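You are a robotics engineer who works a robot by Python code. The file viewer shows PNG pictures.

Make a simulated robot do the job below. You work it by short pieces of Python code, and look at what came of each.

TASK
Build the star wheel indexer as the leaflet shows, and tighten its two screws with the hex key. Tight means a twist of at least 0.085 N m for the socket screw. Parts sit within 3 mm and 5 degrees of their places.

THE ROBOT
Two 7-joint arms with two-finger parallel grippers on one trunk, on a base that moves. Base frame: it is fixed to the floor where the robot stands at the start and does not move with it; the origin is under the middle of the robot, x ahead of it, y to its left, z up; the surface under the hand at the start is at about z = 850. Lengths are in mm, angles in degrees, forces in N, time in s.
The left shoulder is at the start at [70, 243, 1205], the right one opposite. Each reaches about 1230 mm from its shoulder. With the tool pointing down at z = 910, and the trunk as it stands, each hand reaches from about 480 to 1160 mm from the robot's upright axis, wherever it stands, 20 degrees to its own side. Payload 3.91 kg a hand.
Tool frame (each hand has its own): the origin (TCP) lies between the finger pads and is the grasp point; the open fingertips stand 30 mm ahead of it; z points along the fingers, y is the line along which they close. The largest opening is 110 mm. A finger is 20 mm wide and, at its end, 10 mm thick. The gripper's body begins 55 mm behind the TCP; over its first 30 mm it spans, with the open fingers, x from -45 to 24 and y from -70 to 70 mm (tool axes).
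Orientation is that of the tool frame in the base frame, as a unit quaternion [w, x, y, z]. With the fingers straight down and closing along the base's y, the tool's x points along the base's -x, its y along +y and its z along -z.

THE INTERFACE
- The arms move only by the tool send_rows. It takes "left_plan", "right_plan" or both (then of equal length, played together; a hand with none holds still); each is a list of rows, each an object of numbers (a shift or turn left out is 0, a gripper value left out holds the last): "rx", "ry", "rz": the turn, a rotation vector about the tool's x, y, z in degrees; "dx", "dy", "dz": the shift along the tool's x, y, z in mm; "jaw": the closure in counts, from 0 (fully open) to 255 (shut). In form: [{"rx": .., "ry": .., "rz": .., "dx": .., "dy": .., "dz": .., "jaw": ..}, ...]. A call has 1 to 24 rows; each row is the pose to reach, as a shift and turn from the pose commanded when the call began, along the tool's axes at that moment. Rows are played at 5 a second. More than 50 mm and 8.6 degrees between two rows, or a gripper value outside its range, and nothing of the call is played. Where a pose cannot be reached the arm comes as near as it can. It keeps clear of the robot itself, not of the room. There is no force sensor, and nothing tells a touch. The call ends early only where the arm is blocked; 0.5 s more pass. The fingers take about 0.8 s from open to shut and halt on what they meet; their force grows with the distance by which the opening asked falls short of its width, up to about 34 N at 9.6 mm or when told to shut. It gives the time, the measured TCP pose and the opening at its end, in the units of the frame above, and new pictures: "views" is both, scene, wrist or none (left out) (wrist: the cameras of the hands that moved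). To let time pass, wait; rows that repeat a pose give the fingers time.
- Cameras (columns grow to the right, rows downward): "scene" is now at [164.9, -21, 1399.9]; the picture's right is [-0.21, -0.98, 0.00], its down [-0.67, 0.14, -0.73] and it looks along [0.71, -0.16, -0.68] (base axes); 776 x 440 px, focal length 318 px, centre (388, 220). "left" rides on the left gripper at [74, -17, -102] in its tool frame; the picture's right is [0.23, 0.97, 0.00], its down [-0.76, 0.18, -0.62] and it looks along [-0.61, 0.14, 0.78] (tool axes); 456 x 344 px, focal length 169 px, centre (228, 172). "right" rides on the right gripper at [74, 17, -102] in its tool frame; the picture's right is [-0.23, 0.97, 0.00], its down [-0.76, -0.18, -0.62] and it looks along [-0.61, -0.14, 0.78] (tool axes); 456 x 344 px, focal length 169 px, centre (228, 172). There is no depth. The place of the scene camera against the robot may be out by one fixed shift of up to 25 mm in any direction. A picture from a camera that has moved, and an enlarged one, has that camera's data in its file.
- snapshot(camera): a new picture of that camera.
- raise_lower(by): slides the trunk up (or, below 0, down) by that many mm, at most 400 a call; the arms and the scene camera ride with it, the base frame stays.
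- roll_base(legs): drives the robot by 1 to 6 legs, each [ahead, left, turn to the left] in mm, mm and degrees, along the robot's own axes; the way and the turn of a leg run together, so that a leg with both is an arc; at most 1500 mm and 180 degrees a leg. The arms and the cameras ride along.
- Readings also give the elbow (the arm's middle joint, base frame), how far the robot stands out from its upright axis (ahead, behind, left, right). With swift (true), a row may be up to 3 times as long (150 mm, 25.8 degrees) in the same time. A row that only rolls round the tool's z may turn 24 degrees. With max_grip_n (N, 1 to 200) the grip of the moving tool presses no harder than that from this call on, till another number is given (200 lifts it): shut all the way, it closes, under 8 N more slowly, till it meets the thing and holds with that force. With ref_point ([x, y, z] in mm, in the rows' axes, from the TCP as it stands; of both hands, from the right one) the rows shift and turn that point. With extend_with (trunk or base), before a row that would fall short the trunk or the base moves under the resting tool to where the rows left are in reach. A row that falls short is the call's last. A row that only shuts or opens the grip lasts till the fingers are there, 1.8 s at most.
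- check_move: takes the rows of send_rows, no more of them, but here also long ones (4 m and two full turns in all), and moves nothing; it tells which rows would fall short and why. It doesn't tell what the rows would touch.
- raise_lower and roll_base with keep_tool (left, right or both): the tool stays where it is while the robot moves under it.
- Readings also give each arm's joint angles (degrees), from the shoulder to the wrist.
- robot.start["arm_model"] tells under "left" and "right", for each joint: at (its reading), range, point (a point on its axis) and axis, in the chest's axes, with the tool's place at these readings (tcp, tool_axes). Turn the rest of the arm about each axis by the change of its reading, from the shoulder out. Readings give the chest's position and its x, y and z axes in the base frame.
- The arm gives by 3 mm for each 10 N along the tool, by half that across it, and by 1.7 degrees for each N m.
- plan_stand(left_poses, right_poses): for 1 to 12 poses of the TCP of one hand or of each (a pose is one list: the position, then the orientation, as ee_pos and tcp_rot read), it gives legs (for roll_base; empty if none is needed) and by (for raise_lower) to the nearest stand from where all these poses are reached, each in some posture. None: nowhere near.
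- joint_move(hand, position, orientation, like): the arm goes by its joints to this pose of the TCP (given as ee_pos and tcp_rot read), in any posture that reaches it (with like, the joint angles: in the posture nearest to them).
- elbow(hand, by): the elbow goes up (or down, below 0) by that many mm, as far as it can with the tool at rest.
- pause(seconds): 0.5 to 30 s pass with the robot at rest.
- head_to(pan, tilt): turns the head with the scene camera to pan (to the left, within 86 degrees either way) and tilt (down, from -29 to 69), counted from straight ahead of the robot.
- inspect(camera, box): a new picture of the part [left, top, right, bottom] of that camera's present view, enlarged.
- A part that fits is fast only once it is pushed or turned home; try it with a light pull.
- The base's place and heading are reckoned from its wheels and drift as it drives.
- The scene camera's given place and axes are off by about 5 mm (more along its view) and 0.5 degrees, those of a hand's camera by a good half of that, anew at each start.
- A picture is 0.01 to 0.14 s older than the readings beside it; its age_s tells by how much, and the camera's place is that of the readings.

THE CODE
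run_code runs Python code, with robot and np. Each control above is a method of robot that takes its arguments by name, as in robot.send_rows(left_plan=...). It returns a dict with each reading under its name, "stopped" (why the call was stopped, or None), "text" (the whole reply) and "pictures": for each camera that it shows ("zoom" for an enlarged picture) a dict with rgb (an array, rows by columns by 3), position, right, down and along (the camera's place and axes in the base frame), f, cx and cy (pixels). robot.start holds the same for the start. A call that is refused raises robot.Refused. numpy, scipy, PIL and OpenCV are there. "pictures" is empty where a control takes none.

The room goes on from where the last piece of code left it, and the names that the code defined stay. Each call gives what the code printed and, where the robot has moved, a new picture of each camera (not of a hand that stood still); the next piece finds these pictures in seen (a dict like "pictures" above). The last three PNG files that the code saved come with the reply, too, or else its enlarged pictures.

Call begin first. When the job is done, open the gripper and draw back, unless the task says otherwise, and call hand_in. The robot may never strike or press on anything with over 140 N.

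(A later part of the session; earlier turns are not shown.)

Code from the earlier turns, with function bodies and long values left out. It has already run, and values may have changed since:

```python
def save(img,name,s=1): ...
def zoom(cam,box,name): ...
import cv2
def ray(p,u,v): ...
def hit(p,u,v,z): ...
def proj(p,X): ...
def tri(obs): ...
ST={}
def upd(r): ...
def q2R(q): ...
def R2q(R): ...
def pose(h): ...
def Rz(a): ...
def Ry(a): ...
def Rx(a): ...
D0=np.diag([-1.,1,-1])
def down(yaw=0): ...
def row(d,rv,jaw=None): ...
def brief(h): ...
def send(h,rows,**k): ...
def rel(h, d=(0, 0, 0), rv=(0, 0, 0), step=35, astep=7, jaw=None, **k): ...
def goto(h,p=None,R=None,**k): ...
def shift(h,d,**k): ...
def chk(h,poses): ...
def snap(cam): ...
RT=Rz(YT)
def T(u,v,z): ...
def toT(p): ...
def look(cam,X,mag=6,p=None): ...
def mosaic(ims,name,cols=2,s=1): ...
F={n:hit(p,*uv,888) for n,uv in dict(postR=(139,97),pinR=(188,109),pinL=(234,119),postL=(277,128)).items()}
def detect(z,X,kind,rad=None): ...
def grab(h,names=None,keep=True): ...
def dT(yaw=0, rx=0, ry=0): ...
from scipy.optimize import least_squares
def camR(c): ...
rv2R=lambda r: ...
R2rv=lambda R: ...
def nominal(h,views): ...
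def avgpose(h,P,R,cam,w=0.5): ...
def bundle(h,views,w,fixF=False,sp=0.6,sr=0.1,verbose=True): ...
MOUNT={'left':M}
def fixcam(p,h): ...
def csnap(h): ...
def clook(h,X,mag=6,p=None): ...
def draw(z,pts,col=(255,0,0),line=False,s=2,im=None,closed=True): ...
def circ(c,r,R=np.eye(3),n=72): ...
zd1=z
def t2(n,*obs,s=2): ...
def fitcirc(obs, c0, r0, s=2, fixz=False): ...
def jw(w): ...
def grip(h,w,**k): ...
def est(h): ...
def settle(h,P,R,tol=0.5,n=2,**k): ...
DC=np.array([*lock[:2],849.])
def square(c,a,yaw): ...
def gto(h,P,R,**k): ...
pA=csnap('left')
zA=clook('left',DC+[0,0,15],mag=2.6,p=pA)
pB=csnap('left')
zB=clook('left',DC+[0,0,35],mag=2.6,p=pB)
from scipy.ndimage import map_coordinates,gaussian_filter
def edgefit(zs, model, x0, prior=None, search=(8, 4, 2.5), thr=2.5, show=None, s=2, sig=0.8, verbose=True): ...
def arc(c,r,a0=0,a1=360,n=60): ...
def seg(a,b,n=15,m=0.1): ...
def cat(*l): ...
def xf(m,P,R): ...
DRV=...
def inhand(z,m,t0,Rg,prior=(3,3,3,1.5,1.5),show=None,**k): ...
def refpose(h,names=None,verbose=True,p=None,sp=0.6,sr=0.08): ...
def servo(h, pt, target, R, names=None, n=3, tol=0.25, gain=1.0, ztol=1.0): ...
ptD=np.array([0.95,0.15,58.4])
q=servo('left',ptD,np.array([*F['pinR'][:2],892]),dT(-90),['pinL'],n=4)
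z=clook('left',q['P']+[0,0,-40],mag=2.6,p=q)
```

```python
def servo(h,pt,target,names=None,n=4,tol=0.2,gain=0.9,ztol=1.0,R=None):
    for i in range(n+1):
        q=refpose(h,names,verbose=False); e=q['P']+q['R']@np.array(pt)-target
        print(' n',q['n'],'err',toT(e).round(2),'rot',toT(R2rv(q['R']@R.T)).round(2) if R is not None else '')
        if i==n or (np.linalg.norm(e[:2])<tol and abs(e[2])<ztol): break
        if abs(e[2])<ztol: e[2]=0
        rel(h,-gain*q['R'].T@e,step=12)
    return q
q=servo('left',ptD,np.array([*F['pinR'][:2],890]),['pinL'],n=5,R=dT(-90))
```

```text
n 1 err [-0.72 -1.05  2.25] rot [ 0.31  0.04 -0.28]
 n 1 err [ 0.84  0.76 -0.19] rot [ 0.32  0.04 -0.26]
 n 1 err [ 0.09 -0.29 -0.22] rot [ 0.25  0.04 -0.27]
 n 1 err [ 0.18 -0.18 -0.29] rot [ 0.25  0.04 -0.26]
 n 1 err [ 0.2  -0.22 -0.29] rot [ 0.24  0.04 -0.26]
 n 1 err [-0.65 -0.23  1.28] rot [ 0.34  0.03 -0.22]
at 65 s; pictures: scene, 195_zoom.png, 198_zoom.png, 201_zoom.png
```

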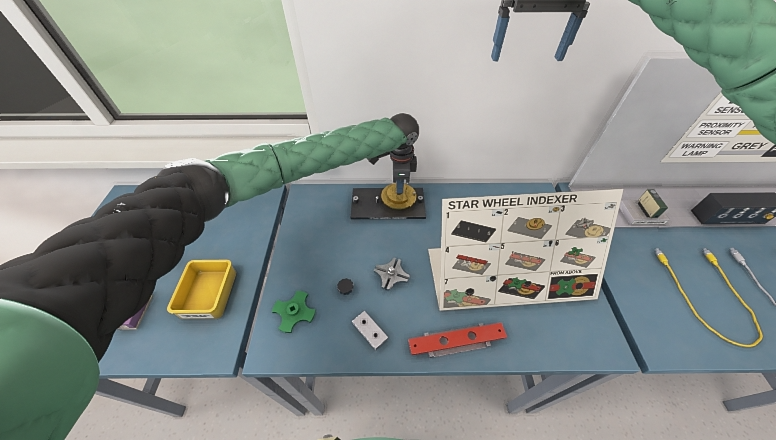

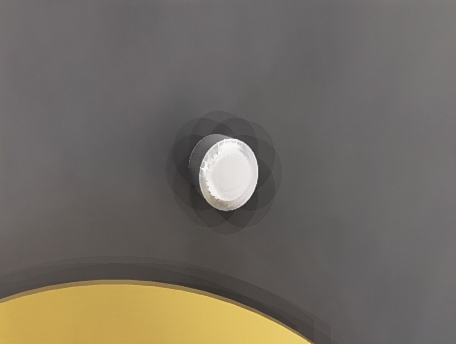

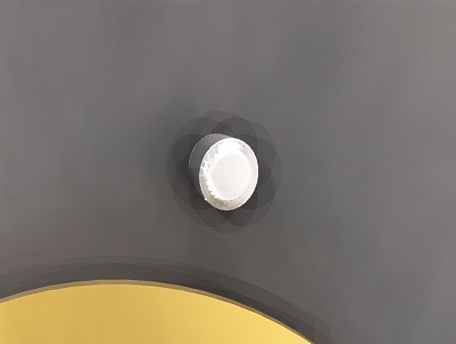

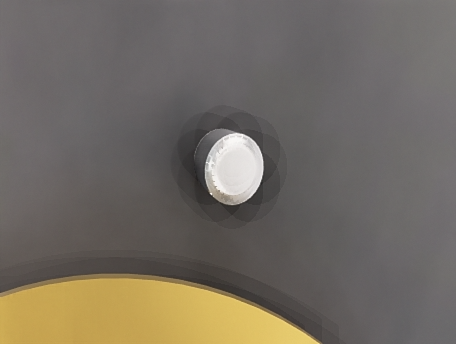

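```python
def status(h,pt,tgt,names,model=None,Rg=None,mag=2.6,show=None,zoff=-15):
    q=refpose(h,names,verbose=False); X=q['P']+q['R']@np.array(pt)
    s=f"n{q['n']} err {toT(X-[tgt[0],tgt[1],0]).round(2)} tilt {toT(q['R'][:,2])[:2].round(4)} w {ST[h+'_width']}"
    if model is not None:
        z=clook(h,q['P']+q['R']@(np.array(pt)+[4,0,zoff]),mag=mag,p=q)
        def mod(x,i): return xf(model,z['P']+z['R']@x[:3],z['R']@rv2R([x[3],x[4],0])@Rg)
        x=edgefit([z],mod,[*pt,0,0],(3,3,3,1.5,1.5),show=show,verbose=False); s+=f" inhand {x.round(2)}"
    print(s); return q,X
shift('left',T(0.2,0.1,-3.5)); q,X=status('left',ptD,F['pinR'],['pinL'],DRV,D0.T)
shift('left',T(0,0,-3)); q,X=status('left',ptD,F['pinR'],['pinL'],DRV,D0.T)
shift('left',T(0,0,-3)); q,X=status('left',ptD,F['pinR'],['pinL'],DRV,D0.T,show='a.png')
```

```text
n1 err [ 7.0000e-02 -1.3000e-01  8.8691e+02] tilt [0.0004 0.0049] w 11.5 inhand [ 0.98  0.21 58.25  0.21 -0.1 ]
n1 err [-1.1000e-01 -5.6000e-01  8.8351e+02] tilt [0.     0.0022] w 11.5 inhand [ 0.96  0.22 58.26  0.17 -0.2 ]
n1 err [-1.0000e-02 -1.3000e-01  8.8155e+02] tilt [-0.0015  0.0057] w 11.5 inhand [ 0.74  0.23 58.27  0.16 -0.55]
at 67 s; pictures: scene, left, a.png
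```

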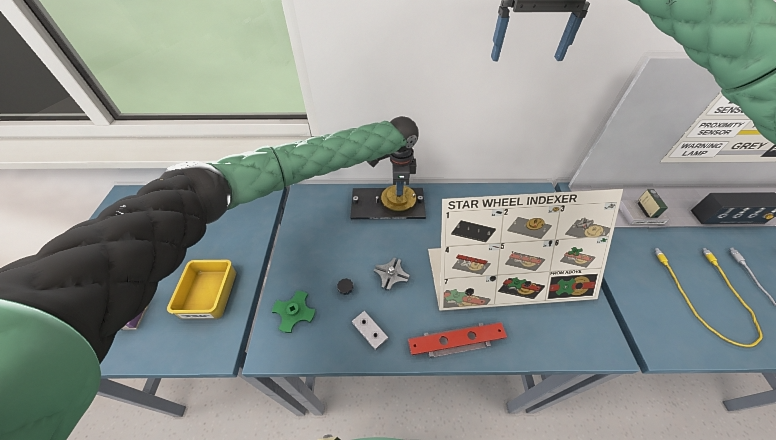

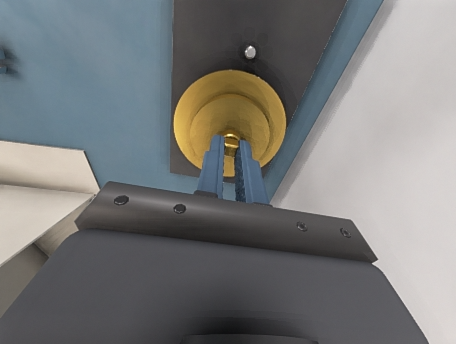

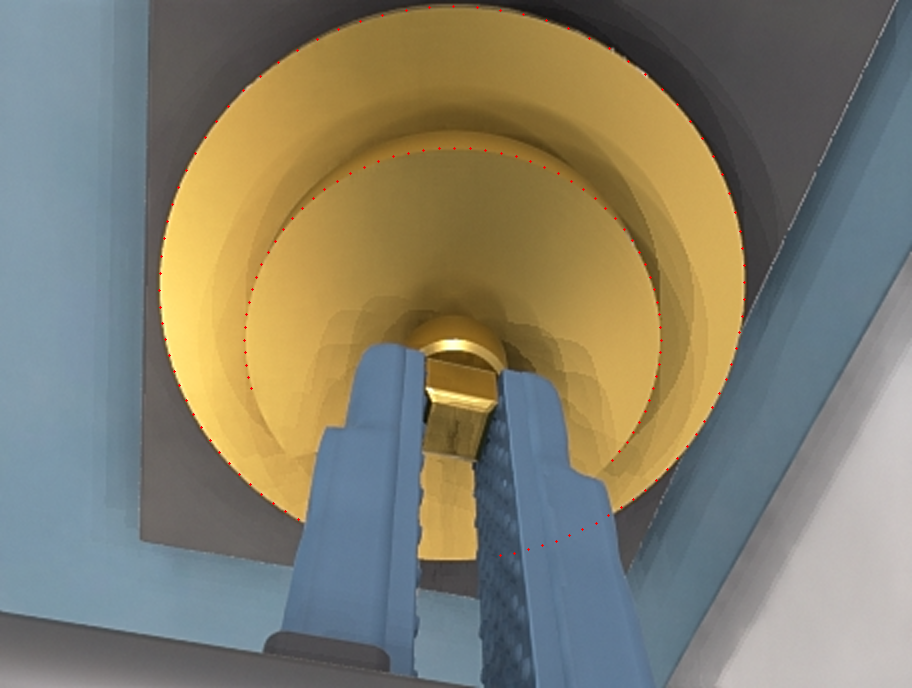

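```python
np.set_printoptions(suppress=True,precision=3,linewidth=160)
zq=clook('left',q['P']+[0,0,-70],mag=1.5,p=q)
def plate(x,i):
    u0,u1,v0,v1,z=x
    c=[T(u0,v0,z),T(u0,v1,z),T(u1,v1,z),T(u1,v0,z)]
    if i==0: return cat(seg(c[0],c[1],30),seg(c[2],c[3],30),seg(c[3],c[0],20))
    return cat(seg(c[0],c[1],60,0.02),seg(c[1],c[2],30),seg(c[2],c[3],60,0.02))
PL=edgefit([zq,zd1,pB],plate,[1015,1144,10,247,860],search=(6,3,2),show='a.png'); print(PL)
for i in range(3):
    shift('left',T(0,0,-4)); q,X=status('left',ptD,F['pinR'],['pinL'],DRV,D0.T)
```

```text
edgefit n 173 med|r| 0.22 inl 0.84
[1013.55  1146.807    5.752  247.659  859.981]
n1 err [ -0.16  -0.22 877.54] tilt [-0.     0.003] w 11.5 inhand [ 0.71  0.25 58.28  0.14 -0.62]
n1 err [ -0.18  -0.23 873.08] tilt [0.002 0.002] w 11.5 inhand [ 0.71  0.25 58.27  0.12 -0.6 ]
n1 err [  0.07  -0.17 870.09] tilt [0.002 0.   ] w 11.5 inhand [ 0.65  0.28 58.29  0.09 -0.78]
at 69 s; pictures: scene, left, a.png
```

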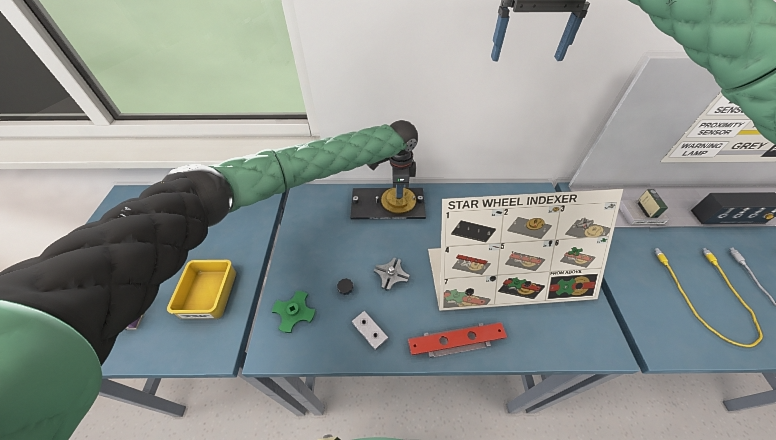

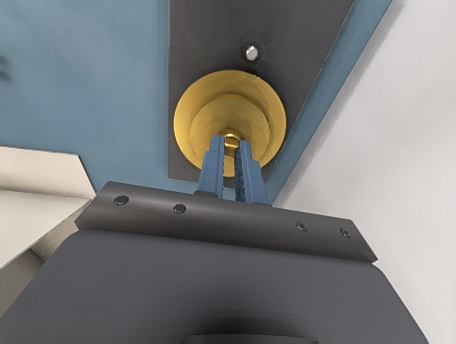

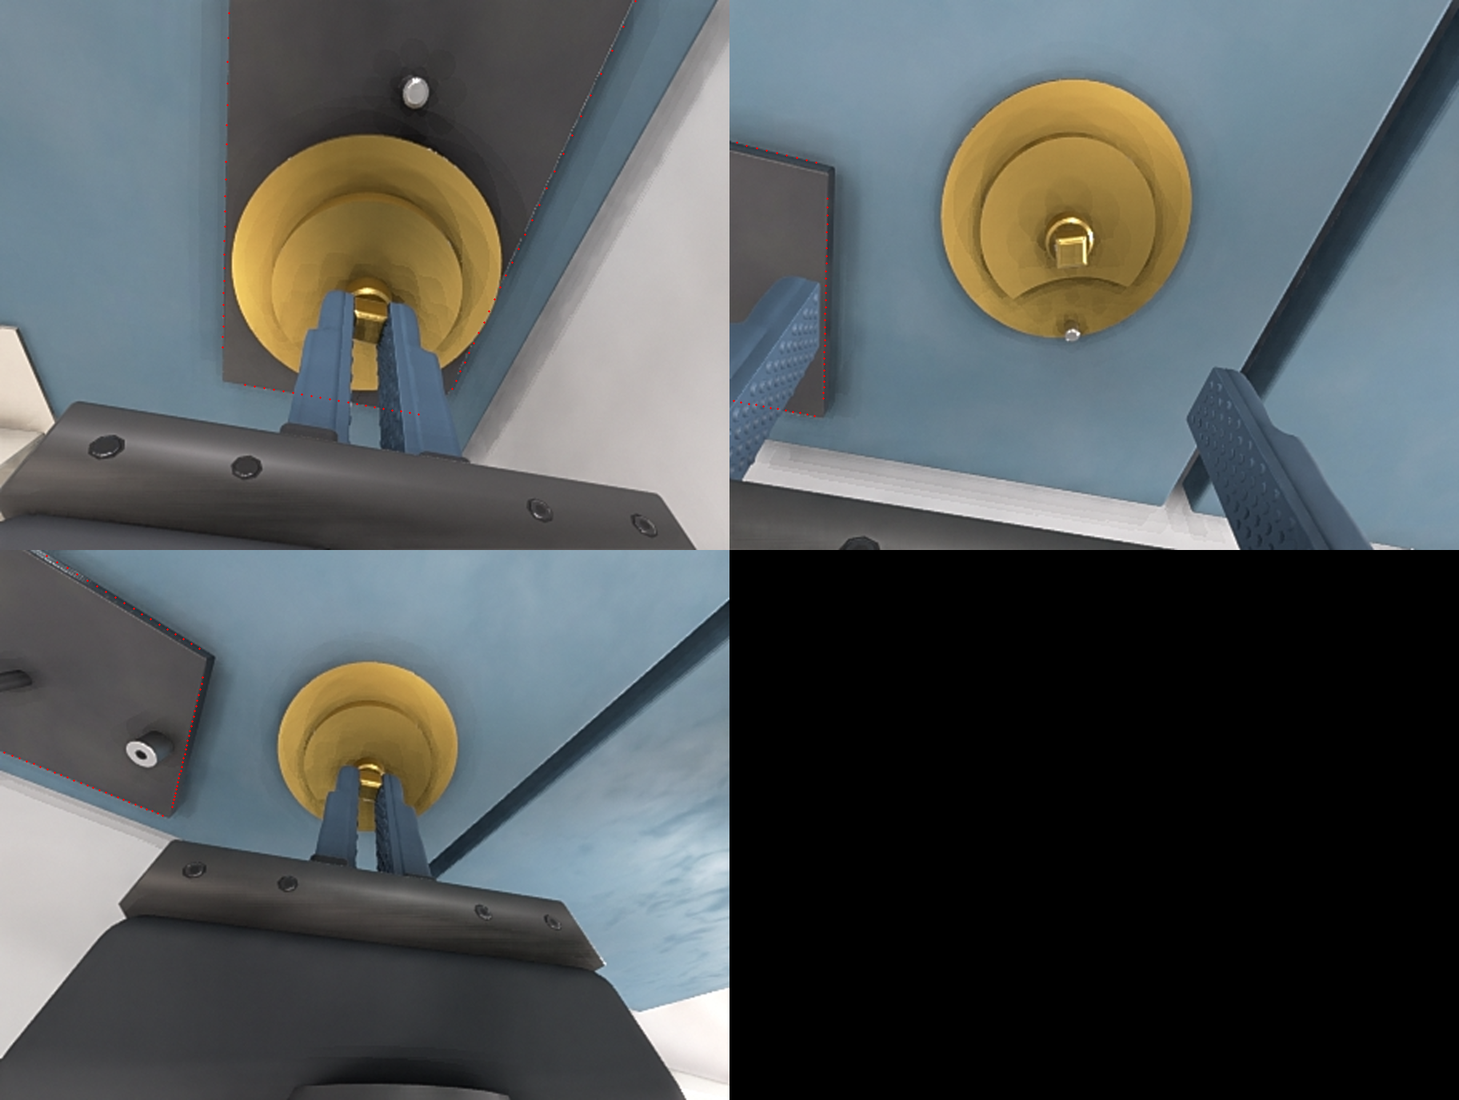

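```python
for dz in (4,3,2,2,2):
    shift('left',T(0,0,-dz)); q,X=status('left',ptD,F['pinR'],['pinL'],DRV,D0.T)
zoom('scene',[340,150,470,224],'a.png');
```

```text
n1 err [  0.04  -0.24 866.33] tilt [0.001 0.002] w 11.5 inhand [ 0.64  0.28 58.3   0.09 -0.76]
n1 err [  0.04  -0.25 864.2 ] tilt [0.001 0.002] w 11.5 inhand [ 0.62  0.28 58.3   0.08 -0.71]
n1 err [  0.03  -0.22 864.18] tilt [0.001 0.003] w 11.5 inhand [ 0.63  0.28 58.28  0.07 -0.71]
n1 err [ -0.01  -0.24 864.55] tilt [-0.001  0.004] w 11.5 inhand [ 0.63  0.27 58.29  0.08 -0.71]
n1 err [  0.    -0.21 864.49] tilt [-0.001  0.006] w 11.5 inhand [ 0.64  0.27 58.29  0.09 -0.69]
at 71 s; pictures: scene, left, a.png
```

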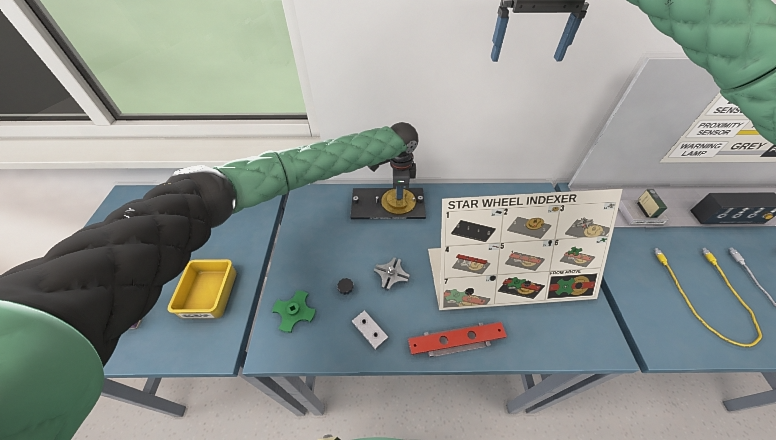

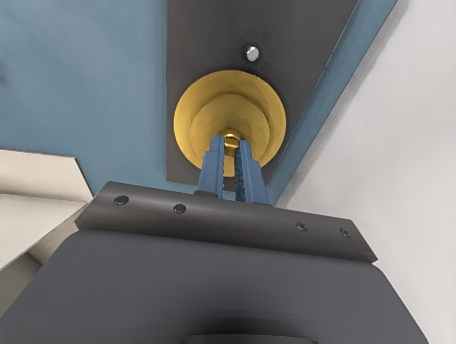

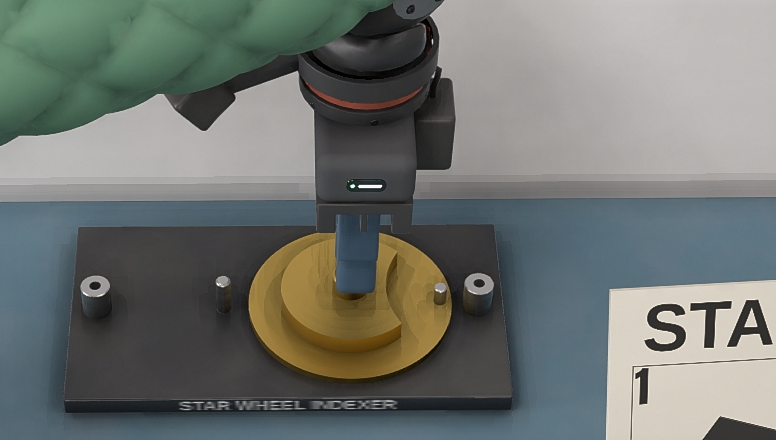

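```python
shift('left',T(0,0,5)); q,X=status('left',ptD,F['pinR'],['pinL'],DRV,D0.T)
grip('left',40)
shift('left',(0,0,60),step=15)
goto('left',T(1000,140,985),dT(-30),step=25)
goto('left',T(975,140,935),dT(0,ry=-35),step=25,jaw=0); print(brief('left'))
q=refpose('left')
z1=clook('left',T(1070,170,868),mag=5,p=q); z2=clook('left',T(1050,100,868),mag=3,p=q)
save(z1['rgb'],'a.png',2); save(z2['rgb'],'b.png',2)
```

```text
n1 err [ -0.02  -0.19 864.54] tilt [-0.004  0.006] w 11.5 inhand [ 0.64  0.27 58.3   0.08 -0.73]
left t=77.8 p=[984.4 -42.5 935.6] rpy=[  0.04 -34.94 -10.84] w=110.0 q=[45.8, 26.5, -75.3, 101.2, 16.9, -78.3, 72.9] el=[753.0, 467.7, 1116.2]
ref ['pinL'] corr [-0.15  0.28 -0.24] [-0.01  0.01 -0.01] cost 0.3
at 78 s; pictures: scene, left, a.png, b.png
```

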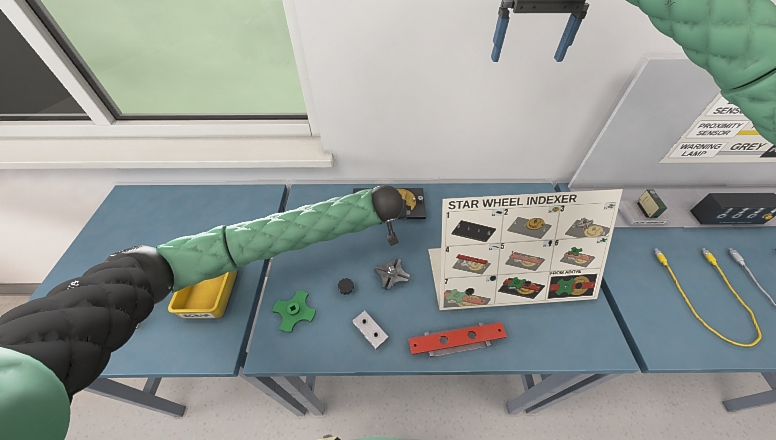

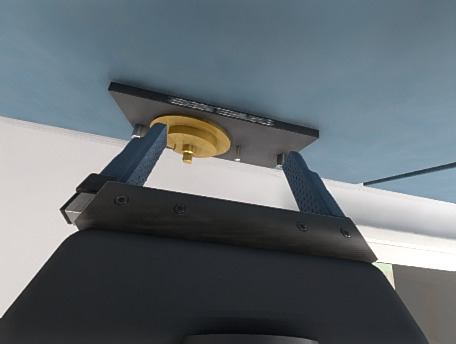

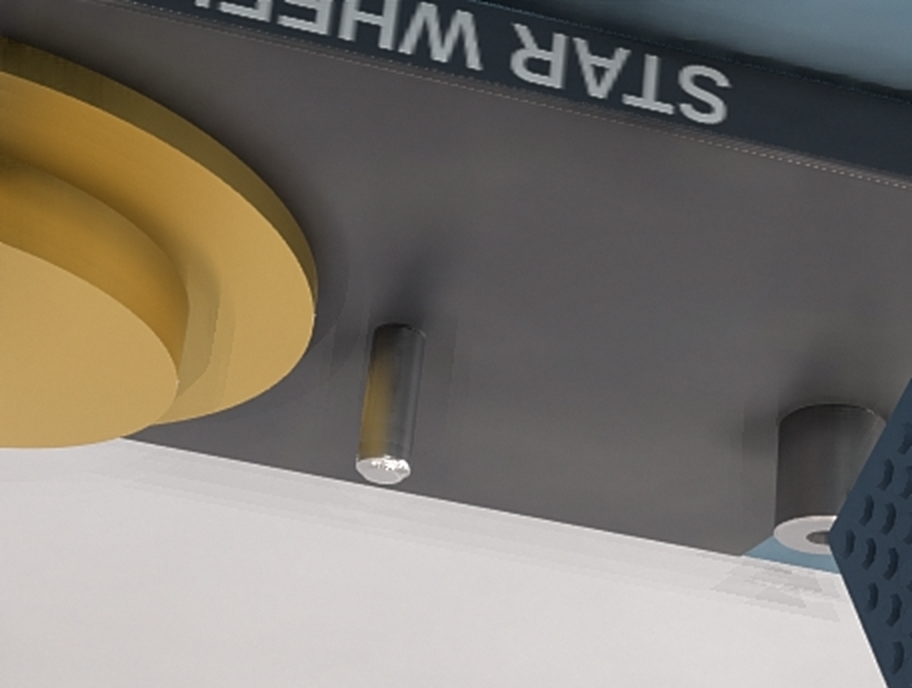

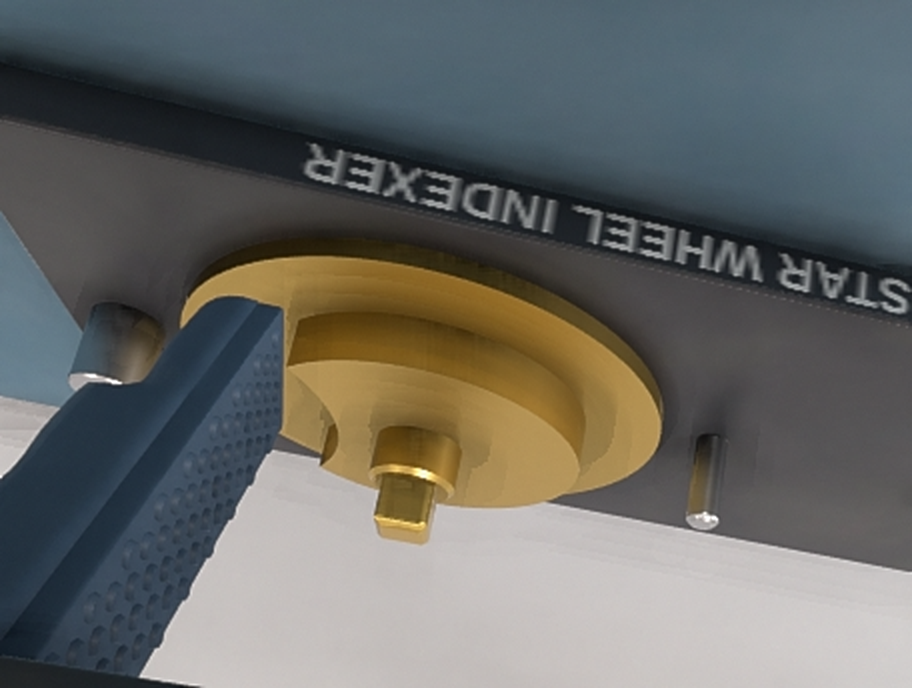

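```python
def hitu(z,px,py,u,s=2):
    o,d=ray(z,px/s,py/s); o=toT(o); d=toT(d); return o+d*(u-o[0])/d[0]
print('pin foot',hitu(z1,399,324,1079.45-4),'post foot',hitu(z1,832,404,1079.4-9))
x=edgefit([z2,z1],lambda x,i: xf(cat(arc((0,0,4),56.3,120,200,30),arc((0,0,15.8),38.3,100,200,30),arc((0,0,0),56.3,120,200,30)),[F['pinR'][0],F['pinR'][1],x[0]],RT),[863.5],search=(4,2),show='a.png'); print(x)
```

```text
pin foot [1075.45   162.453  864.613] post foot [1070.4    228.56   865.698]
edgefit n 60 med|r| 1.29 inl 0.37
[864.227]
at 78 s; pictures: a.png
```

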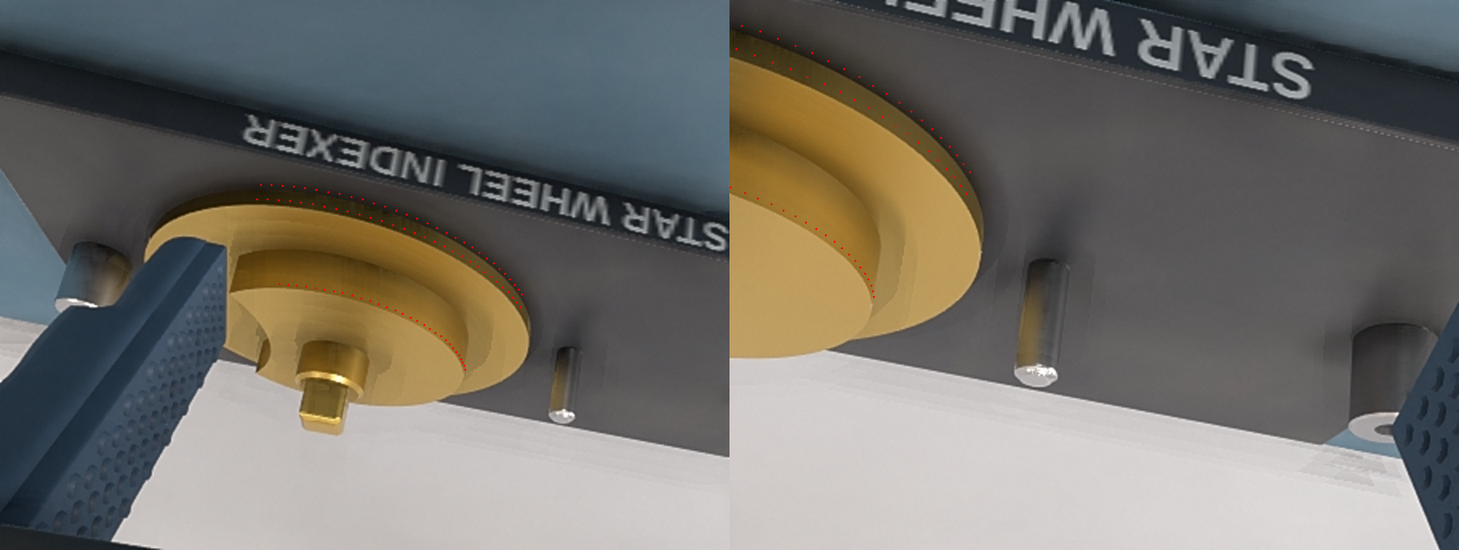

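```python
goto('left',T(960,170,1000),dT(0,ry=-10),step=25)
goto('left',T(845,170,975),dT(0),step=25); print(brief('left'))
p=csnap('left'); zs_a=clook('left',T(815,130,865),mag=2.6,p=p); pS1=p
goto('left',T(790,205,935),dT(-50),step=25); print(brief('left'))
p=csnap('left'); zs_b=clook('left',T(815,130,865),mag=2.6,p=p); pS2=p
save(zs_a['rgb'],'a.png',2); save(zs_b['rgb'],'b.png',2)
```

```text
left t=80.5 p=[861.3  12.4 975.8] rpy=[  0.31   0.37 -10.33] w=110.0 q=[45.4, 30.0, -69.5, 110.3, 52.7, -98.0, 70.9] el=[745.6, 502.2, 1125.1]
left t=82.6 p=[815.4  57.7 933. ] rpy=[  0.     0.   -60.77] w=110.0 q=[48.1, 36.8, -80.4, 115.4, 52.6, -89.0, 26.0] el=[743.4, 553.9, 1159.1]
at 83 s; pictures: scene, left, a.png, b.png
```

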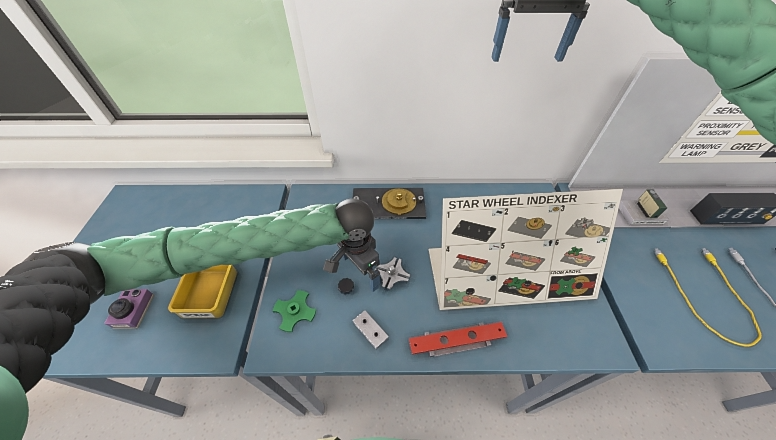

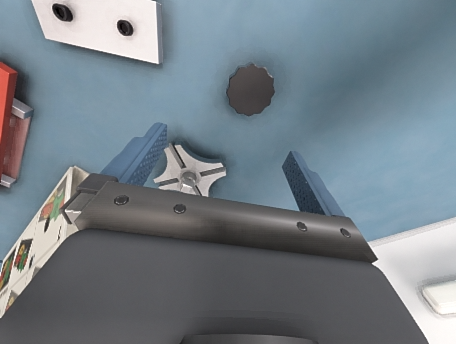

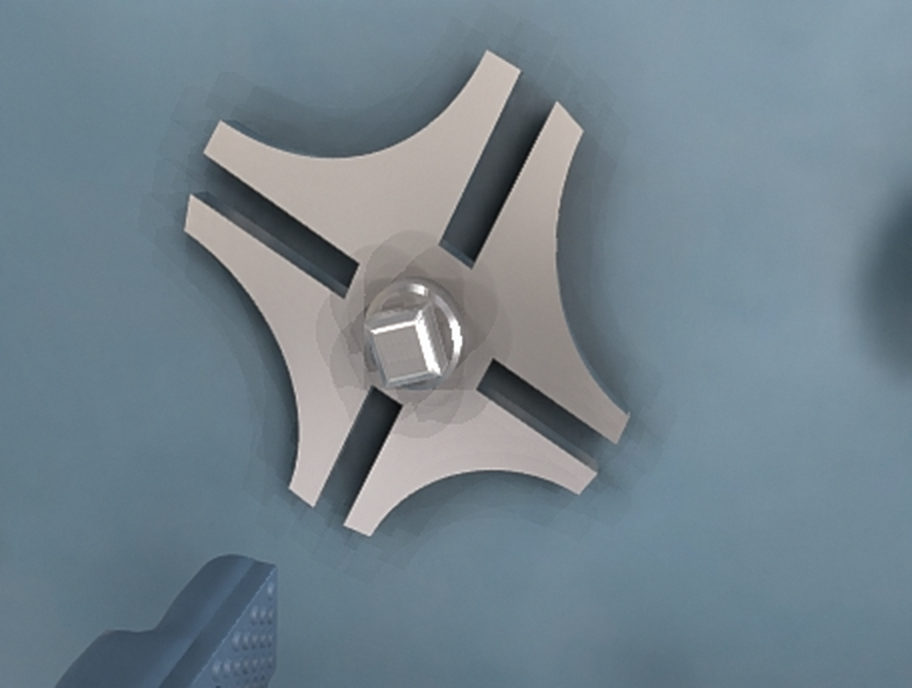

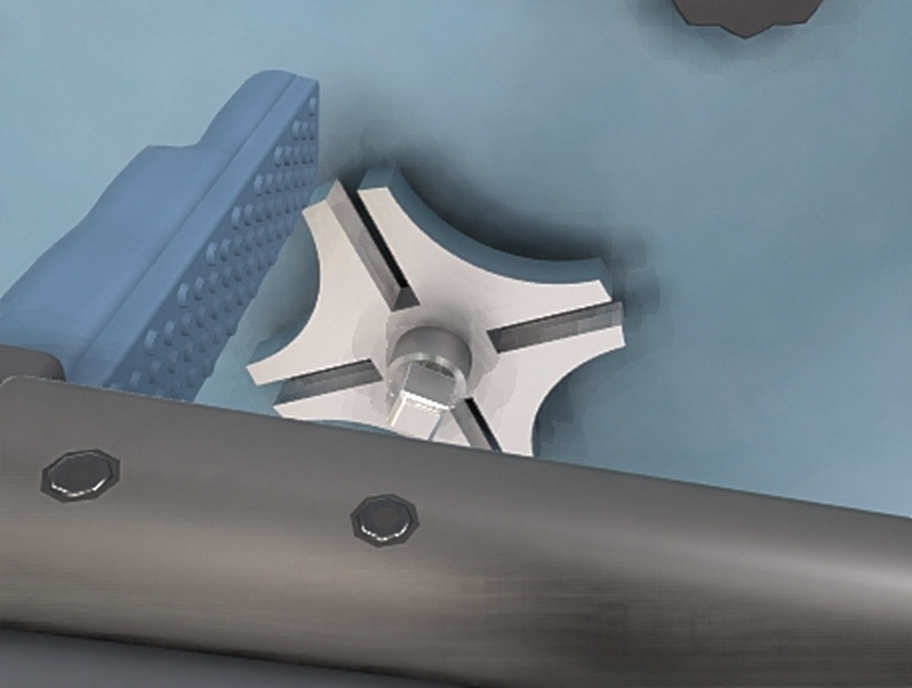

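```python
arms=[[(488,50),(521,71),(557,101),(584,130)],[(630,414),(619,443),(598,472),(580,495)],[(370,537),(343,525),(314,508),(289,488)],[(185,230),(191,193),(204,153),(220,121)]]
Pts=np.array([[toT(hit(zs_a,u/2,v/2,864)) for u,v in a] for a in arms]); c=Pts.reshape(-1,3).mean(0); print(c)
for a in Pts: print(np.linalg.norm(a-c,axis=1),np.degrees(np.arctan2(*(a.mean(0)-c)[[1,0]])),np.linalg.norm(a[1]-a[2]),np.linalg.norm(a[0]-a[3]))
print(np.linalg.norm(toT(hit(zs_a,456/2,256/2,864))-c))
def starm(hw=3.7,ra=38.9,z=0):
    l=[]
    for k in range(4):
        R=Rz(90*k); R45=Rz(90*k+45)
        l+= [xf(seg((19,s*hw,z),(48,s*hw,z),8),np.zeros(3),R45) for s in(-1,1)]
        l.append(xf(arc((69.8,0,z),ra,142,218,16),np.zeros(3),R))
    return cat(*l)
a0=np.degrees(np.arctan2(*(Pts[0].mean(0)-c)[[1,0]]))-45
xs=edgefit([zs_a,zs_b],lambda x,i: xf(starm(x[4],x[5]),T(*x[:3]),RT@Rz(x[3])),[*c,a0,3.7,38.9],search=(5,3,2),show='a.png'); print(xs)
```

```text
[814.269 121.773 864.   ]
[49.621 49.482 49.546 49.769] 159.30771541631432 7.993600240368538 21.363483750644335
[49.471 49.944 49.498 49.936] 69.69859923502332 8.287795018988074 21.949629062817074
[49.942 49.864 49.901 49.748] -20.73694868190214 7.66217236976764 21.493086569942417
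[49.651 49.623 49.59  49.634] -110.6065195474771 7.796317197886873 21.236092711929235
16.27916333953637
edgefit n 245 med|r| 0.11 inl 0.99
[814.173 121.854 865.197 114.361   3.899  38.541]
at 83 s; pictures: a.png
```

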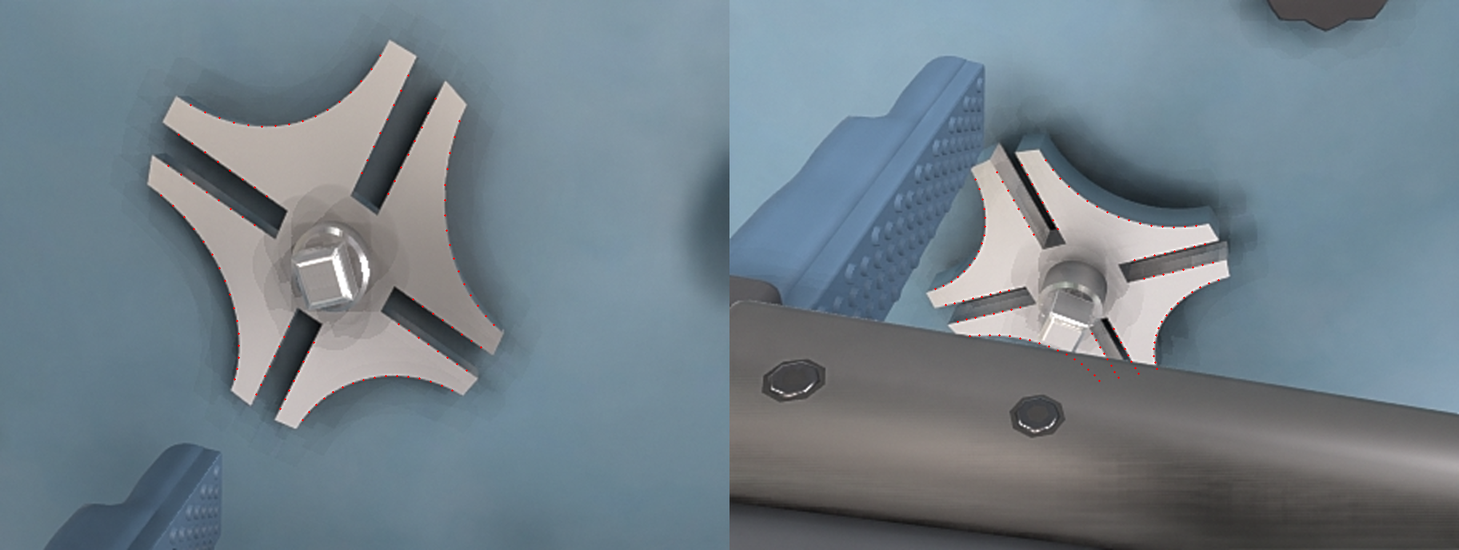

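```python
SC=T(xs[0],xs[1],xs[2]-15.8); syaw=xs[3]-90
STAR=starm(xs[4],xs[5],15.8)
goto('left',T(810,150,960),dT(-10),jaw=jw(40))
gto('left',SC+[0,0,85],dT(syaw),step=20)
p=csnap('left'); z=clook('left',SC+[0,0,22],mag=3,p=p)
im=draw(z,xf(STAR,SC,RT@Rz(syaw))[0]); draw(z,square(SC+[0,0,37],12,syaw),line=True,im=im); draw(z,circ(SC+[0,0,26],10),line=True,im=im)
save(im,'a.png')
```

```text
at [814.32 120.16 935.17] err [ 0.14 -1.69  0.77] rot [-0.17 -0.21 -0.22] w 40.3
at 85 s; pictures: scene, left, a.png
```

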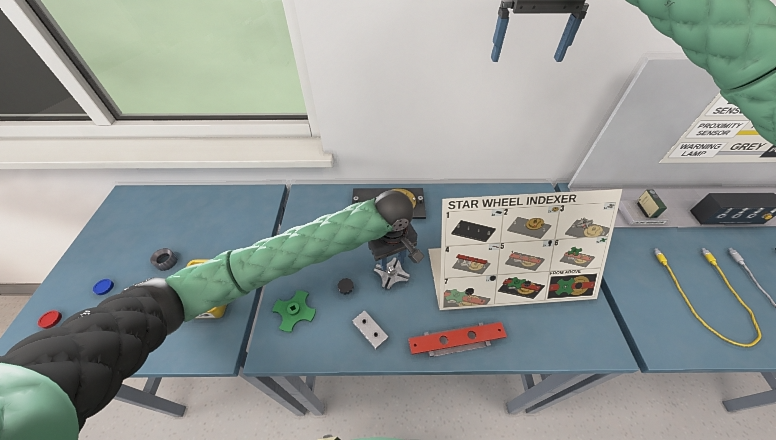

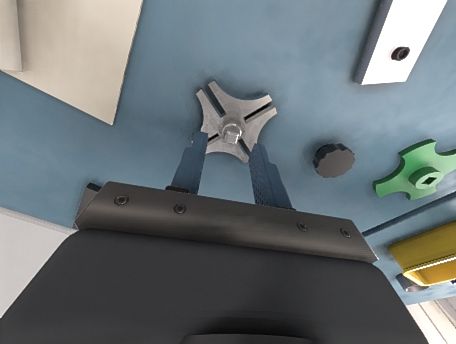

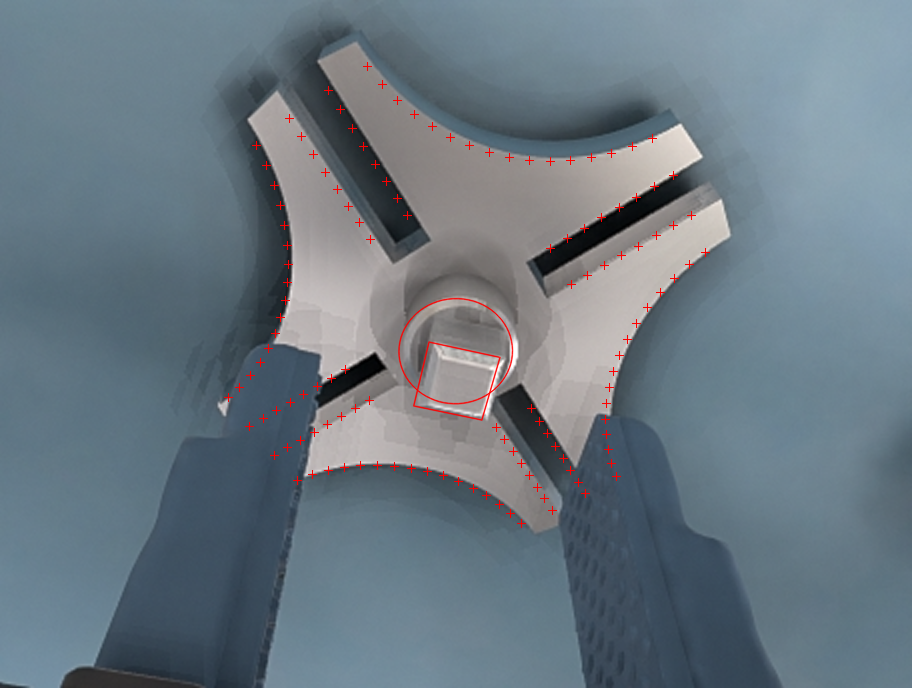

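```python
def fit_tool(z,m,t0,Rg,prior=(4,4,4,.2,.2,2),show=None,**k):
    def model(x,i): return xf(m,z['P']+z['R']@x[:3],z['R']@rv2R(x[3:6])@Rg)
    x=edgefit([z],model,[*t0,0,0,0],prior,show=show,**k); print('in tool',x.round(2)); return x
x=fit_tool(z,STAR,z['R'].T@(SC-z['P']),D0.T)
rel('left',(x[0],x[1],x[2]-58.3),(0,0,x[5]),step=9)
p=csnap('left'); z=clook('left',SC+[0,0,18],mag=3,p=p); x=fit_tool(z,STAR,(0,0,58.3),D0.T); print(brief('left'))
save(z['rgb'],'a.png',1.5)
```

```text
edgefit n 116 med|r| 0.1 inl 0.98
in tool [ 0.54  2.5  85.11  0.01  0.05 -0.17]
edgefit n 107 med|r| 0.11 inl 0.88
in tool [ 0.2  -0.93 57.35  0.07 -0.    0.18]
left t=86.4 p=[822.2 -26.8 905.8] rpy=[-0.24 -0.09 14.01] w=40.3 q=[36.7, 24.5, -67.6, 106.9, 42.8, -97.3, 93.8] el=[699.7, 462.7, 1063.3]
at 86 s; pictures: scene, left, a.png
```

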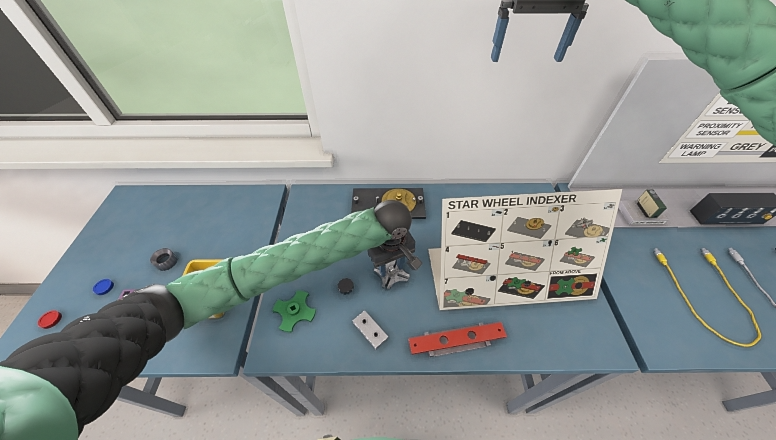

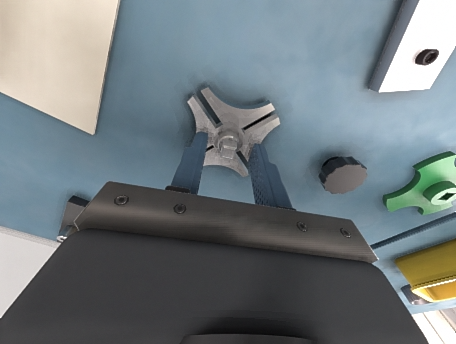

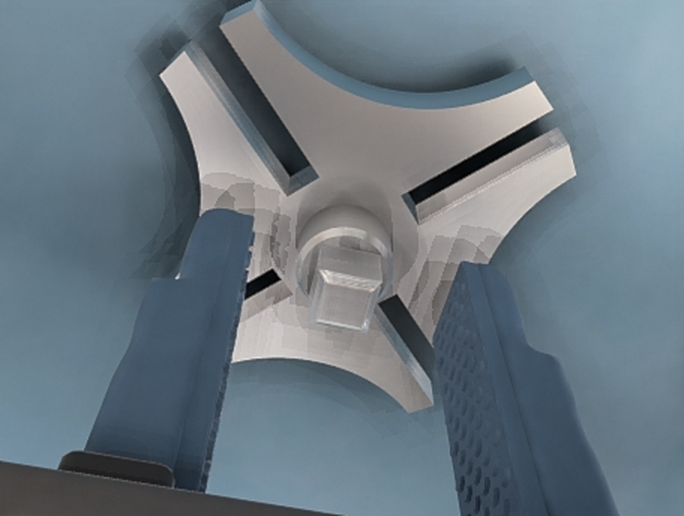

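```python
rel('left',(0,-0.4,-0.8))
p=csnap('left'); z=clook('left',SC+[0,0,18],mag=3,p=p); x=fit_tool(z,STAR,(0,0,58.3),D0.T)
if x[2]>57.6:
    grip('left',18); grip('left',0)
    shift('left',(0,0,20),step=7); print(brief('left'))
    p=csnap('left'); z=clook('left',p['P']+p['R']@[6,0,42],mag=3,p=p); xS=fit_tool(z,STAR,(0,0,58.3),D0.T,prior=(3,3,3,1.5,1.5,2),show='a.png')
```

```text
edgefit n 105 med|r| 0.1 inl 0.9
in tool [-0.21 -0.04 58.26  0.02  0.03  0.16]
left t=89.6 p=[821.4 -28.5 928.3] rpy=[ 0.01  0.11 14.01] w=11.4 q=[37.9, 24.6, -67.4, 108.5, 44.2, -99.1, 94.9] el=[708.0, 463.1, 1069.6]
edgefit n 102 med|r| 0.07 inl 0.95
in tool [-0.07  0.15 58.7   0.06  0.02  0.09]
at 90 s; pictures: scene, left, a.png
```

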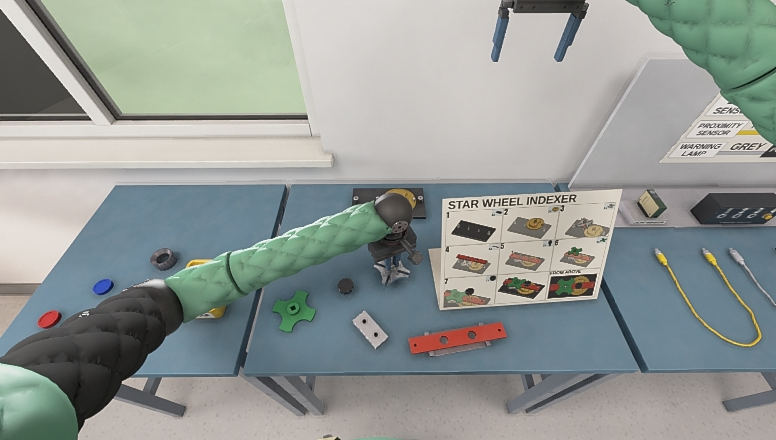

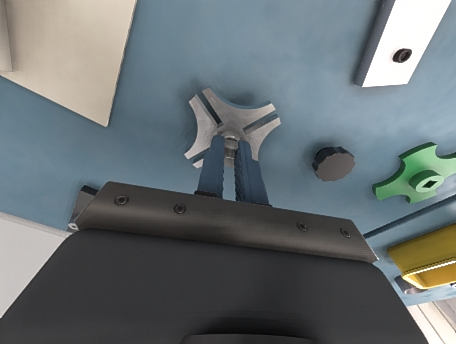

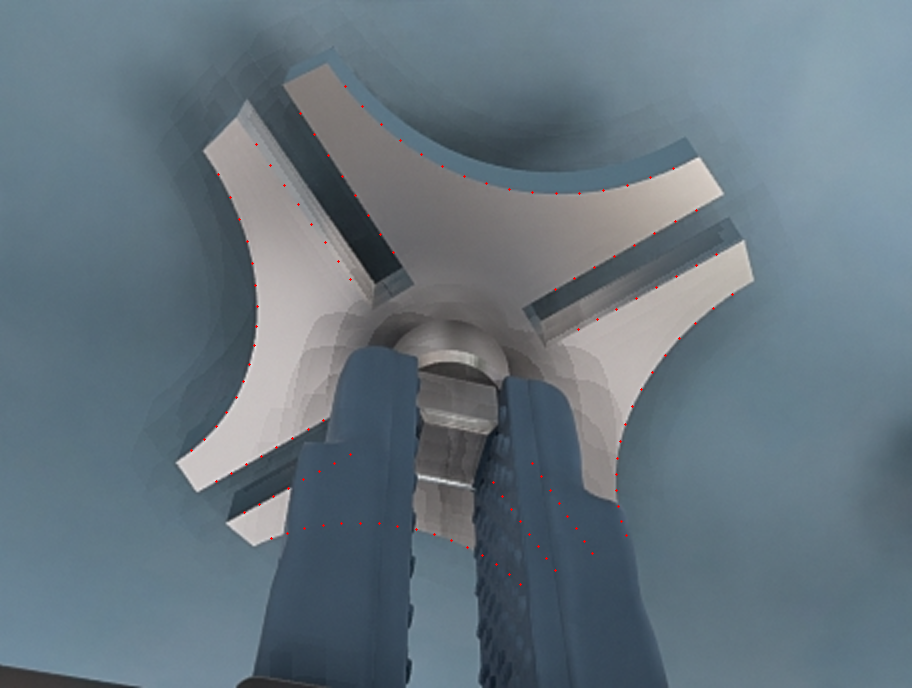

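```python
ptS=xS[:3].copy()
shift('left',(0,0,60),step=20)
goto('left',T(1000,170,990),dT(0),step=25)
gto('left',[*F['pinL'][:2],985],dT(0),step=20)
q=servo('left',ptS,np.array([*F['pinL'][:2],900]),['postL','postR'],n=1,R=dT(0))
q=servo('left',ptS,np.array([*F['pinL'][:2],891]),['postL','postR'],n=1,R=dT(0))
z=clook('left',T(1079,130,885),mag=2,p=q)
im=draw(z,circ([*F['pinR'][:2],881],38.3),line=True); save(im,'a.png')
```

```text
at [1079.95  161.98  984.93] err [ 0.5  -1.76 -0.07] rot [-0.13 -0.01 -0.11] w 11.4
 n 2 err [ 0.4  -2.55 26.65] rot [-0.18 -0.01 -0.08]
 n 2 err [-0.58  0.33  2.47] rot [-0.17 -0.03 -0.09]
 n 2 err [-0.58  0.33 11.47] rot [-0.17 -0.03 -0.09]
 n 2 err [ 0.68 -0.14  2.53] rot [-0.2  0.  -0.1]
at 97 s; pictures: scene, left, a.png
```

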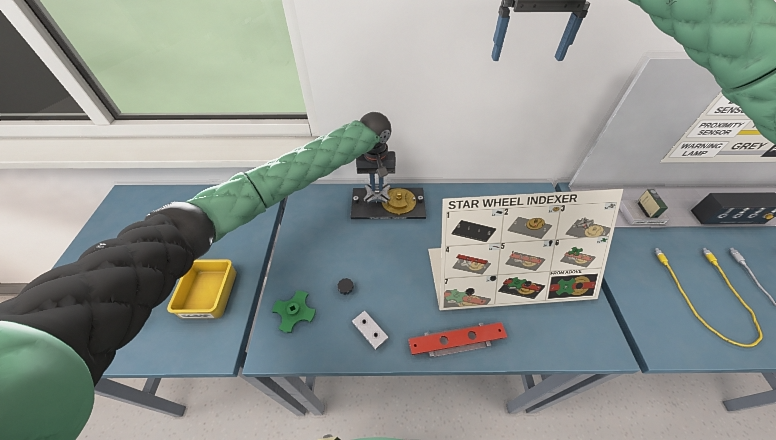

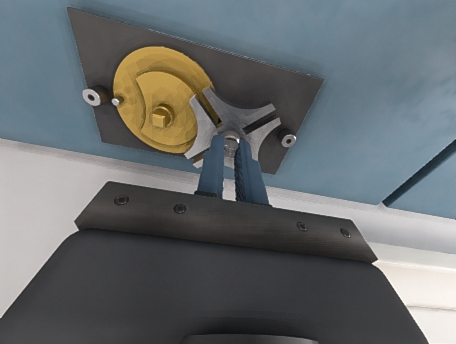

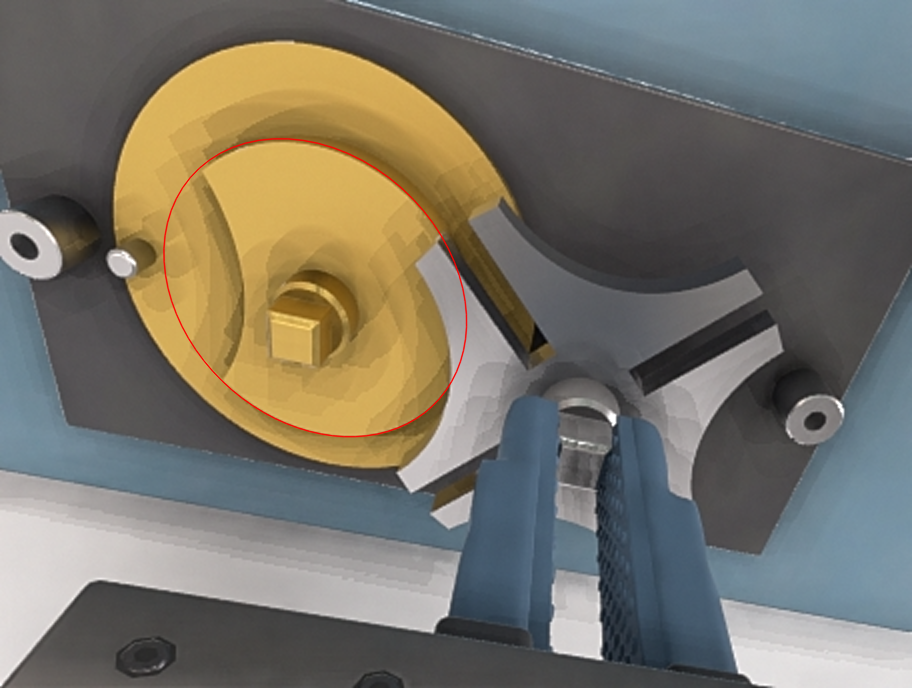

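```python
NM=['postL','postR']
shift('left',T(-0.2,0,-5)); q,X=status('left',ptS,F['pinL'],NM,STAR,D0.T,mag=3); print(toT(R2rv(q['R']@dT(0).T)))
e=toT(X-F['pinL'])
if np.linalg.norm(e[:2])<0.7:
    for dz in (3,3,3):
        shift('left',T(0,0,-dz)); q,X=status('left',ptS,F['pinL'],NM,STAR,D0.T,mag=3,show='a.png'); print(toT(R2rv(q['R']@dT(0).T)))
```

```text
n2 err [  0.09  -0.16 889.05] tilt [ 0.    -0.003] w 11.4 inhand [-0.12  0.24 58.71 -0.3  -0.09]
[-0.177 -0.011 -0.11 ]
n2 err [  0.47   0.03 885.6 ] tilt [ 0.    -0.003] w 11.4 inhand [-0.15  0.24 58.71 -0.35 -0.14]
[-0.153 -0.018 -0.075]
n2 err [ -0.02   0.05 881.49] tilt [-0.    -0.003] w 11.4 inhand [-0.13  0.23 58.68 -0.31 -0.11]
[-0.197  0.013 -0.097]
n2 err [  0.19   0.24 878.5 ] tilt [ 0.    -0.003] w 11.4 inhand [-0.11  0.23 58.67 -0.29 -0.08]
[-0.154 -0.015 -0.074]
at 99 s; pictures: scene, left, a.png
```

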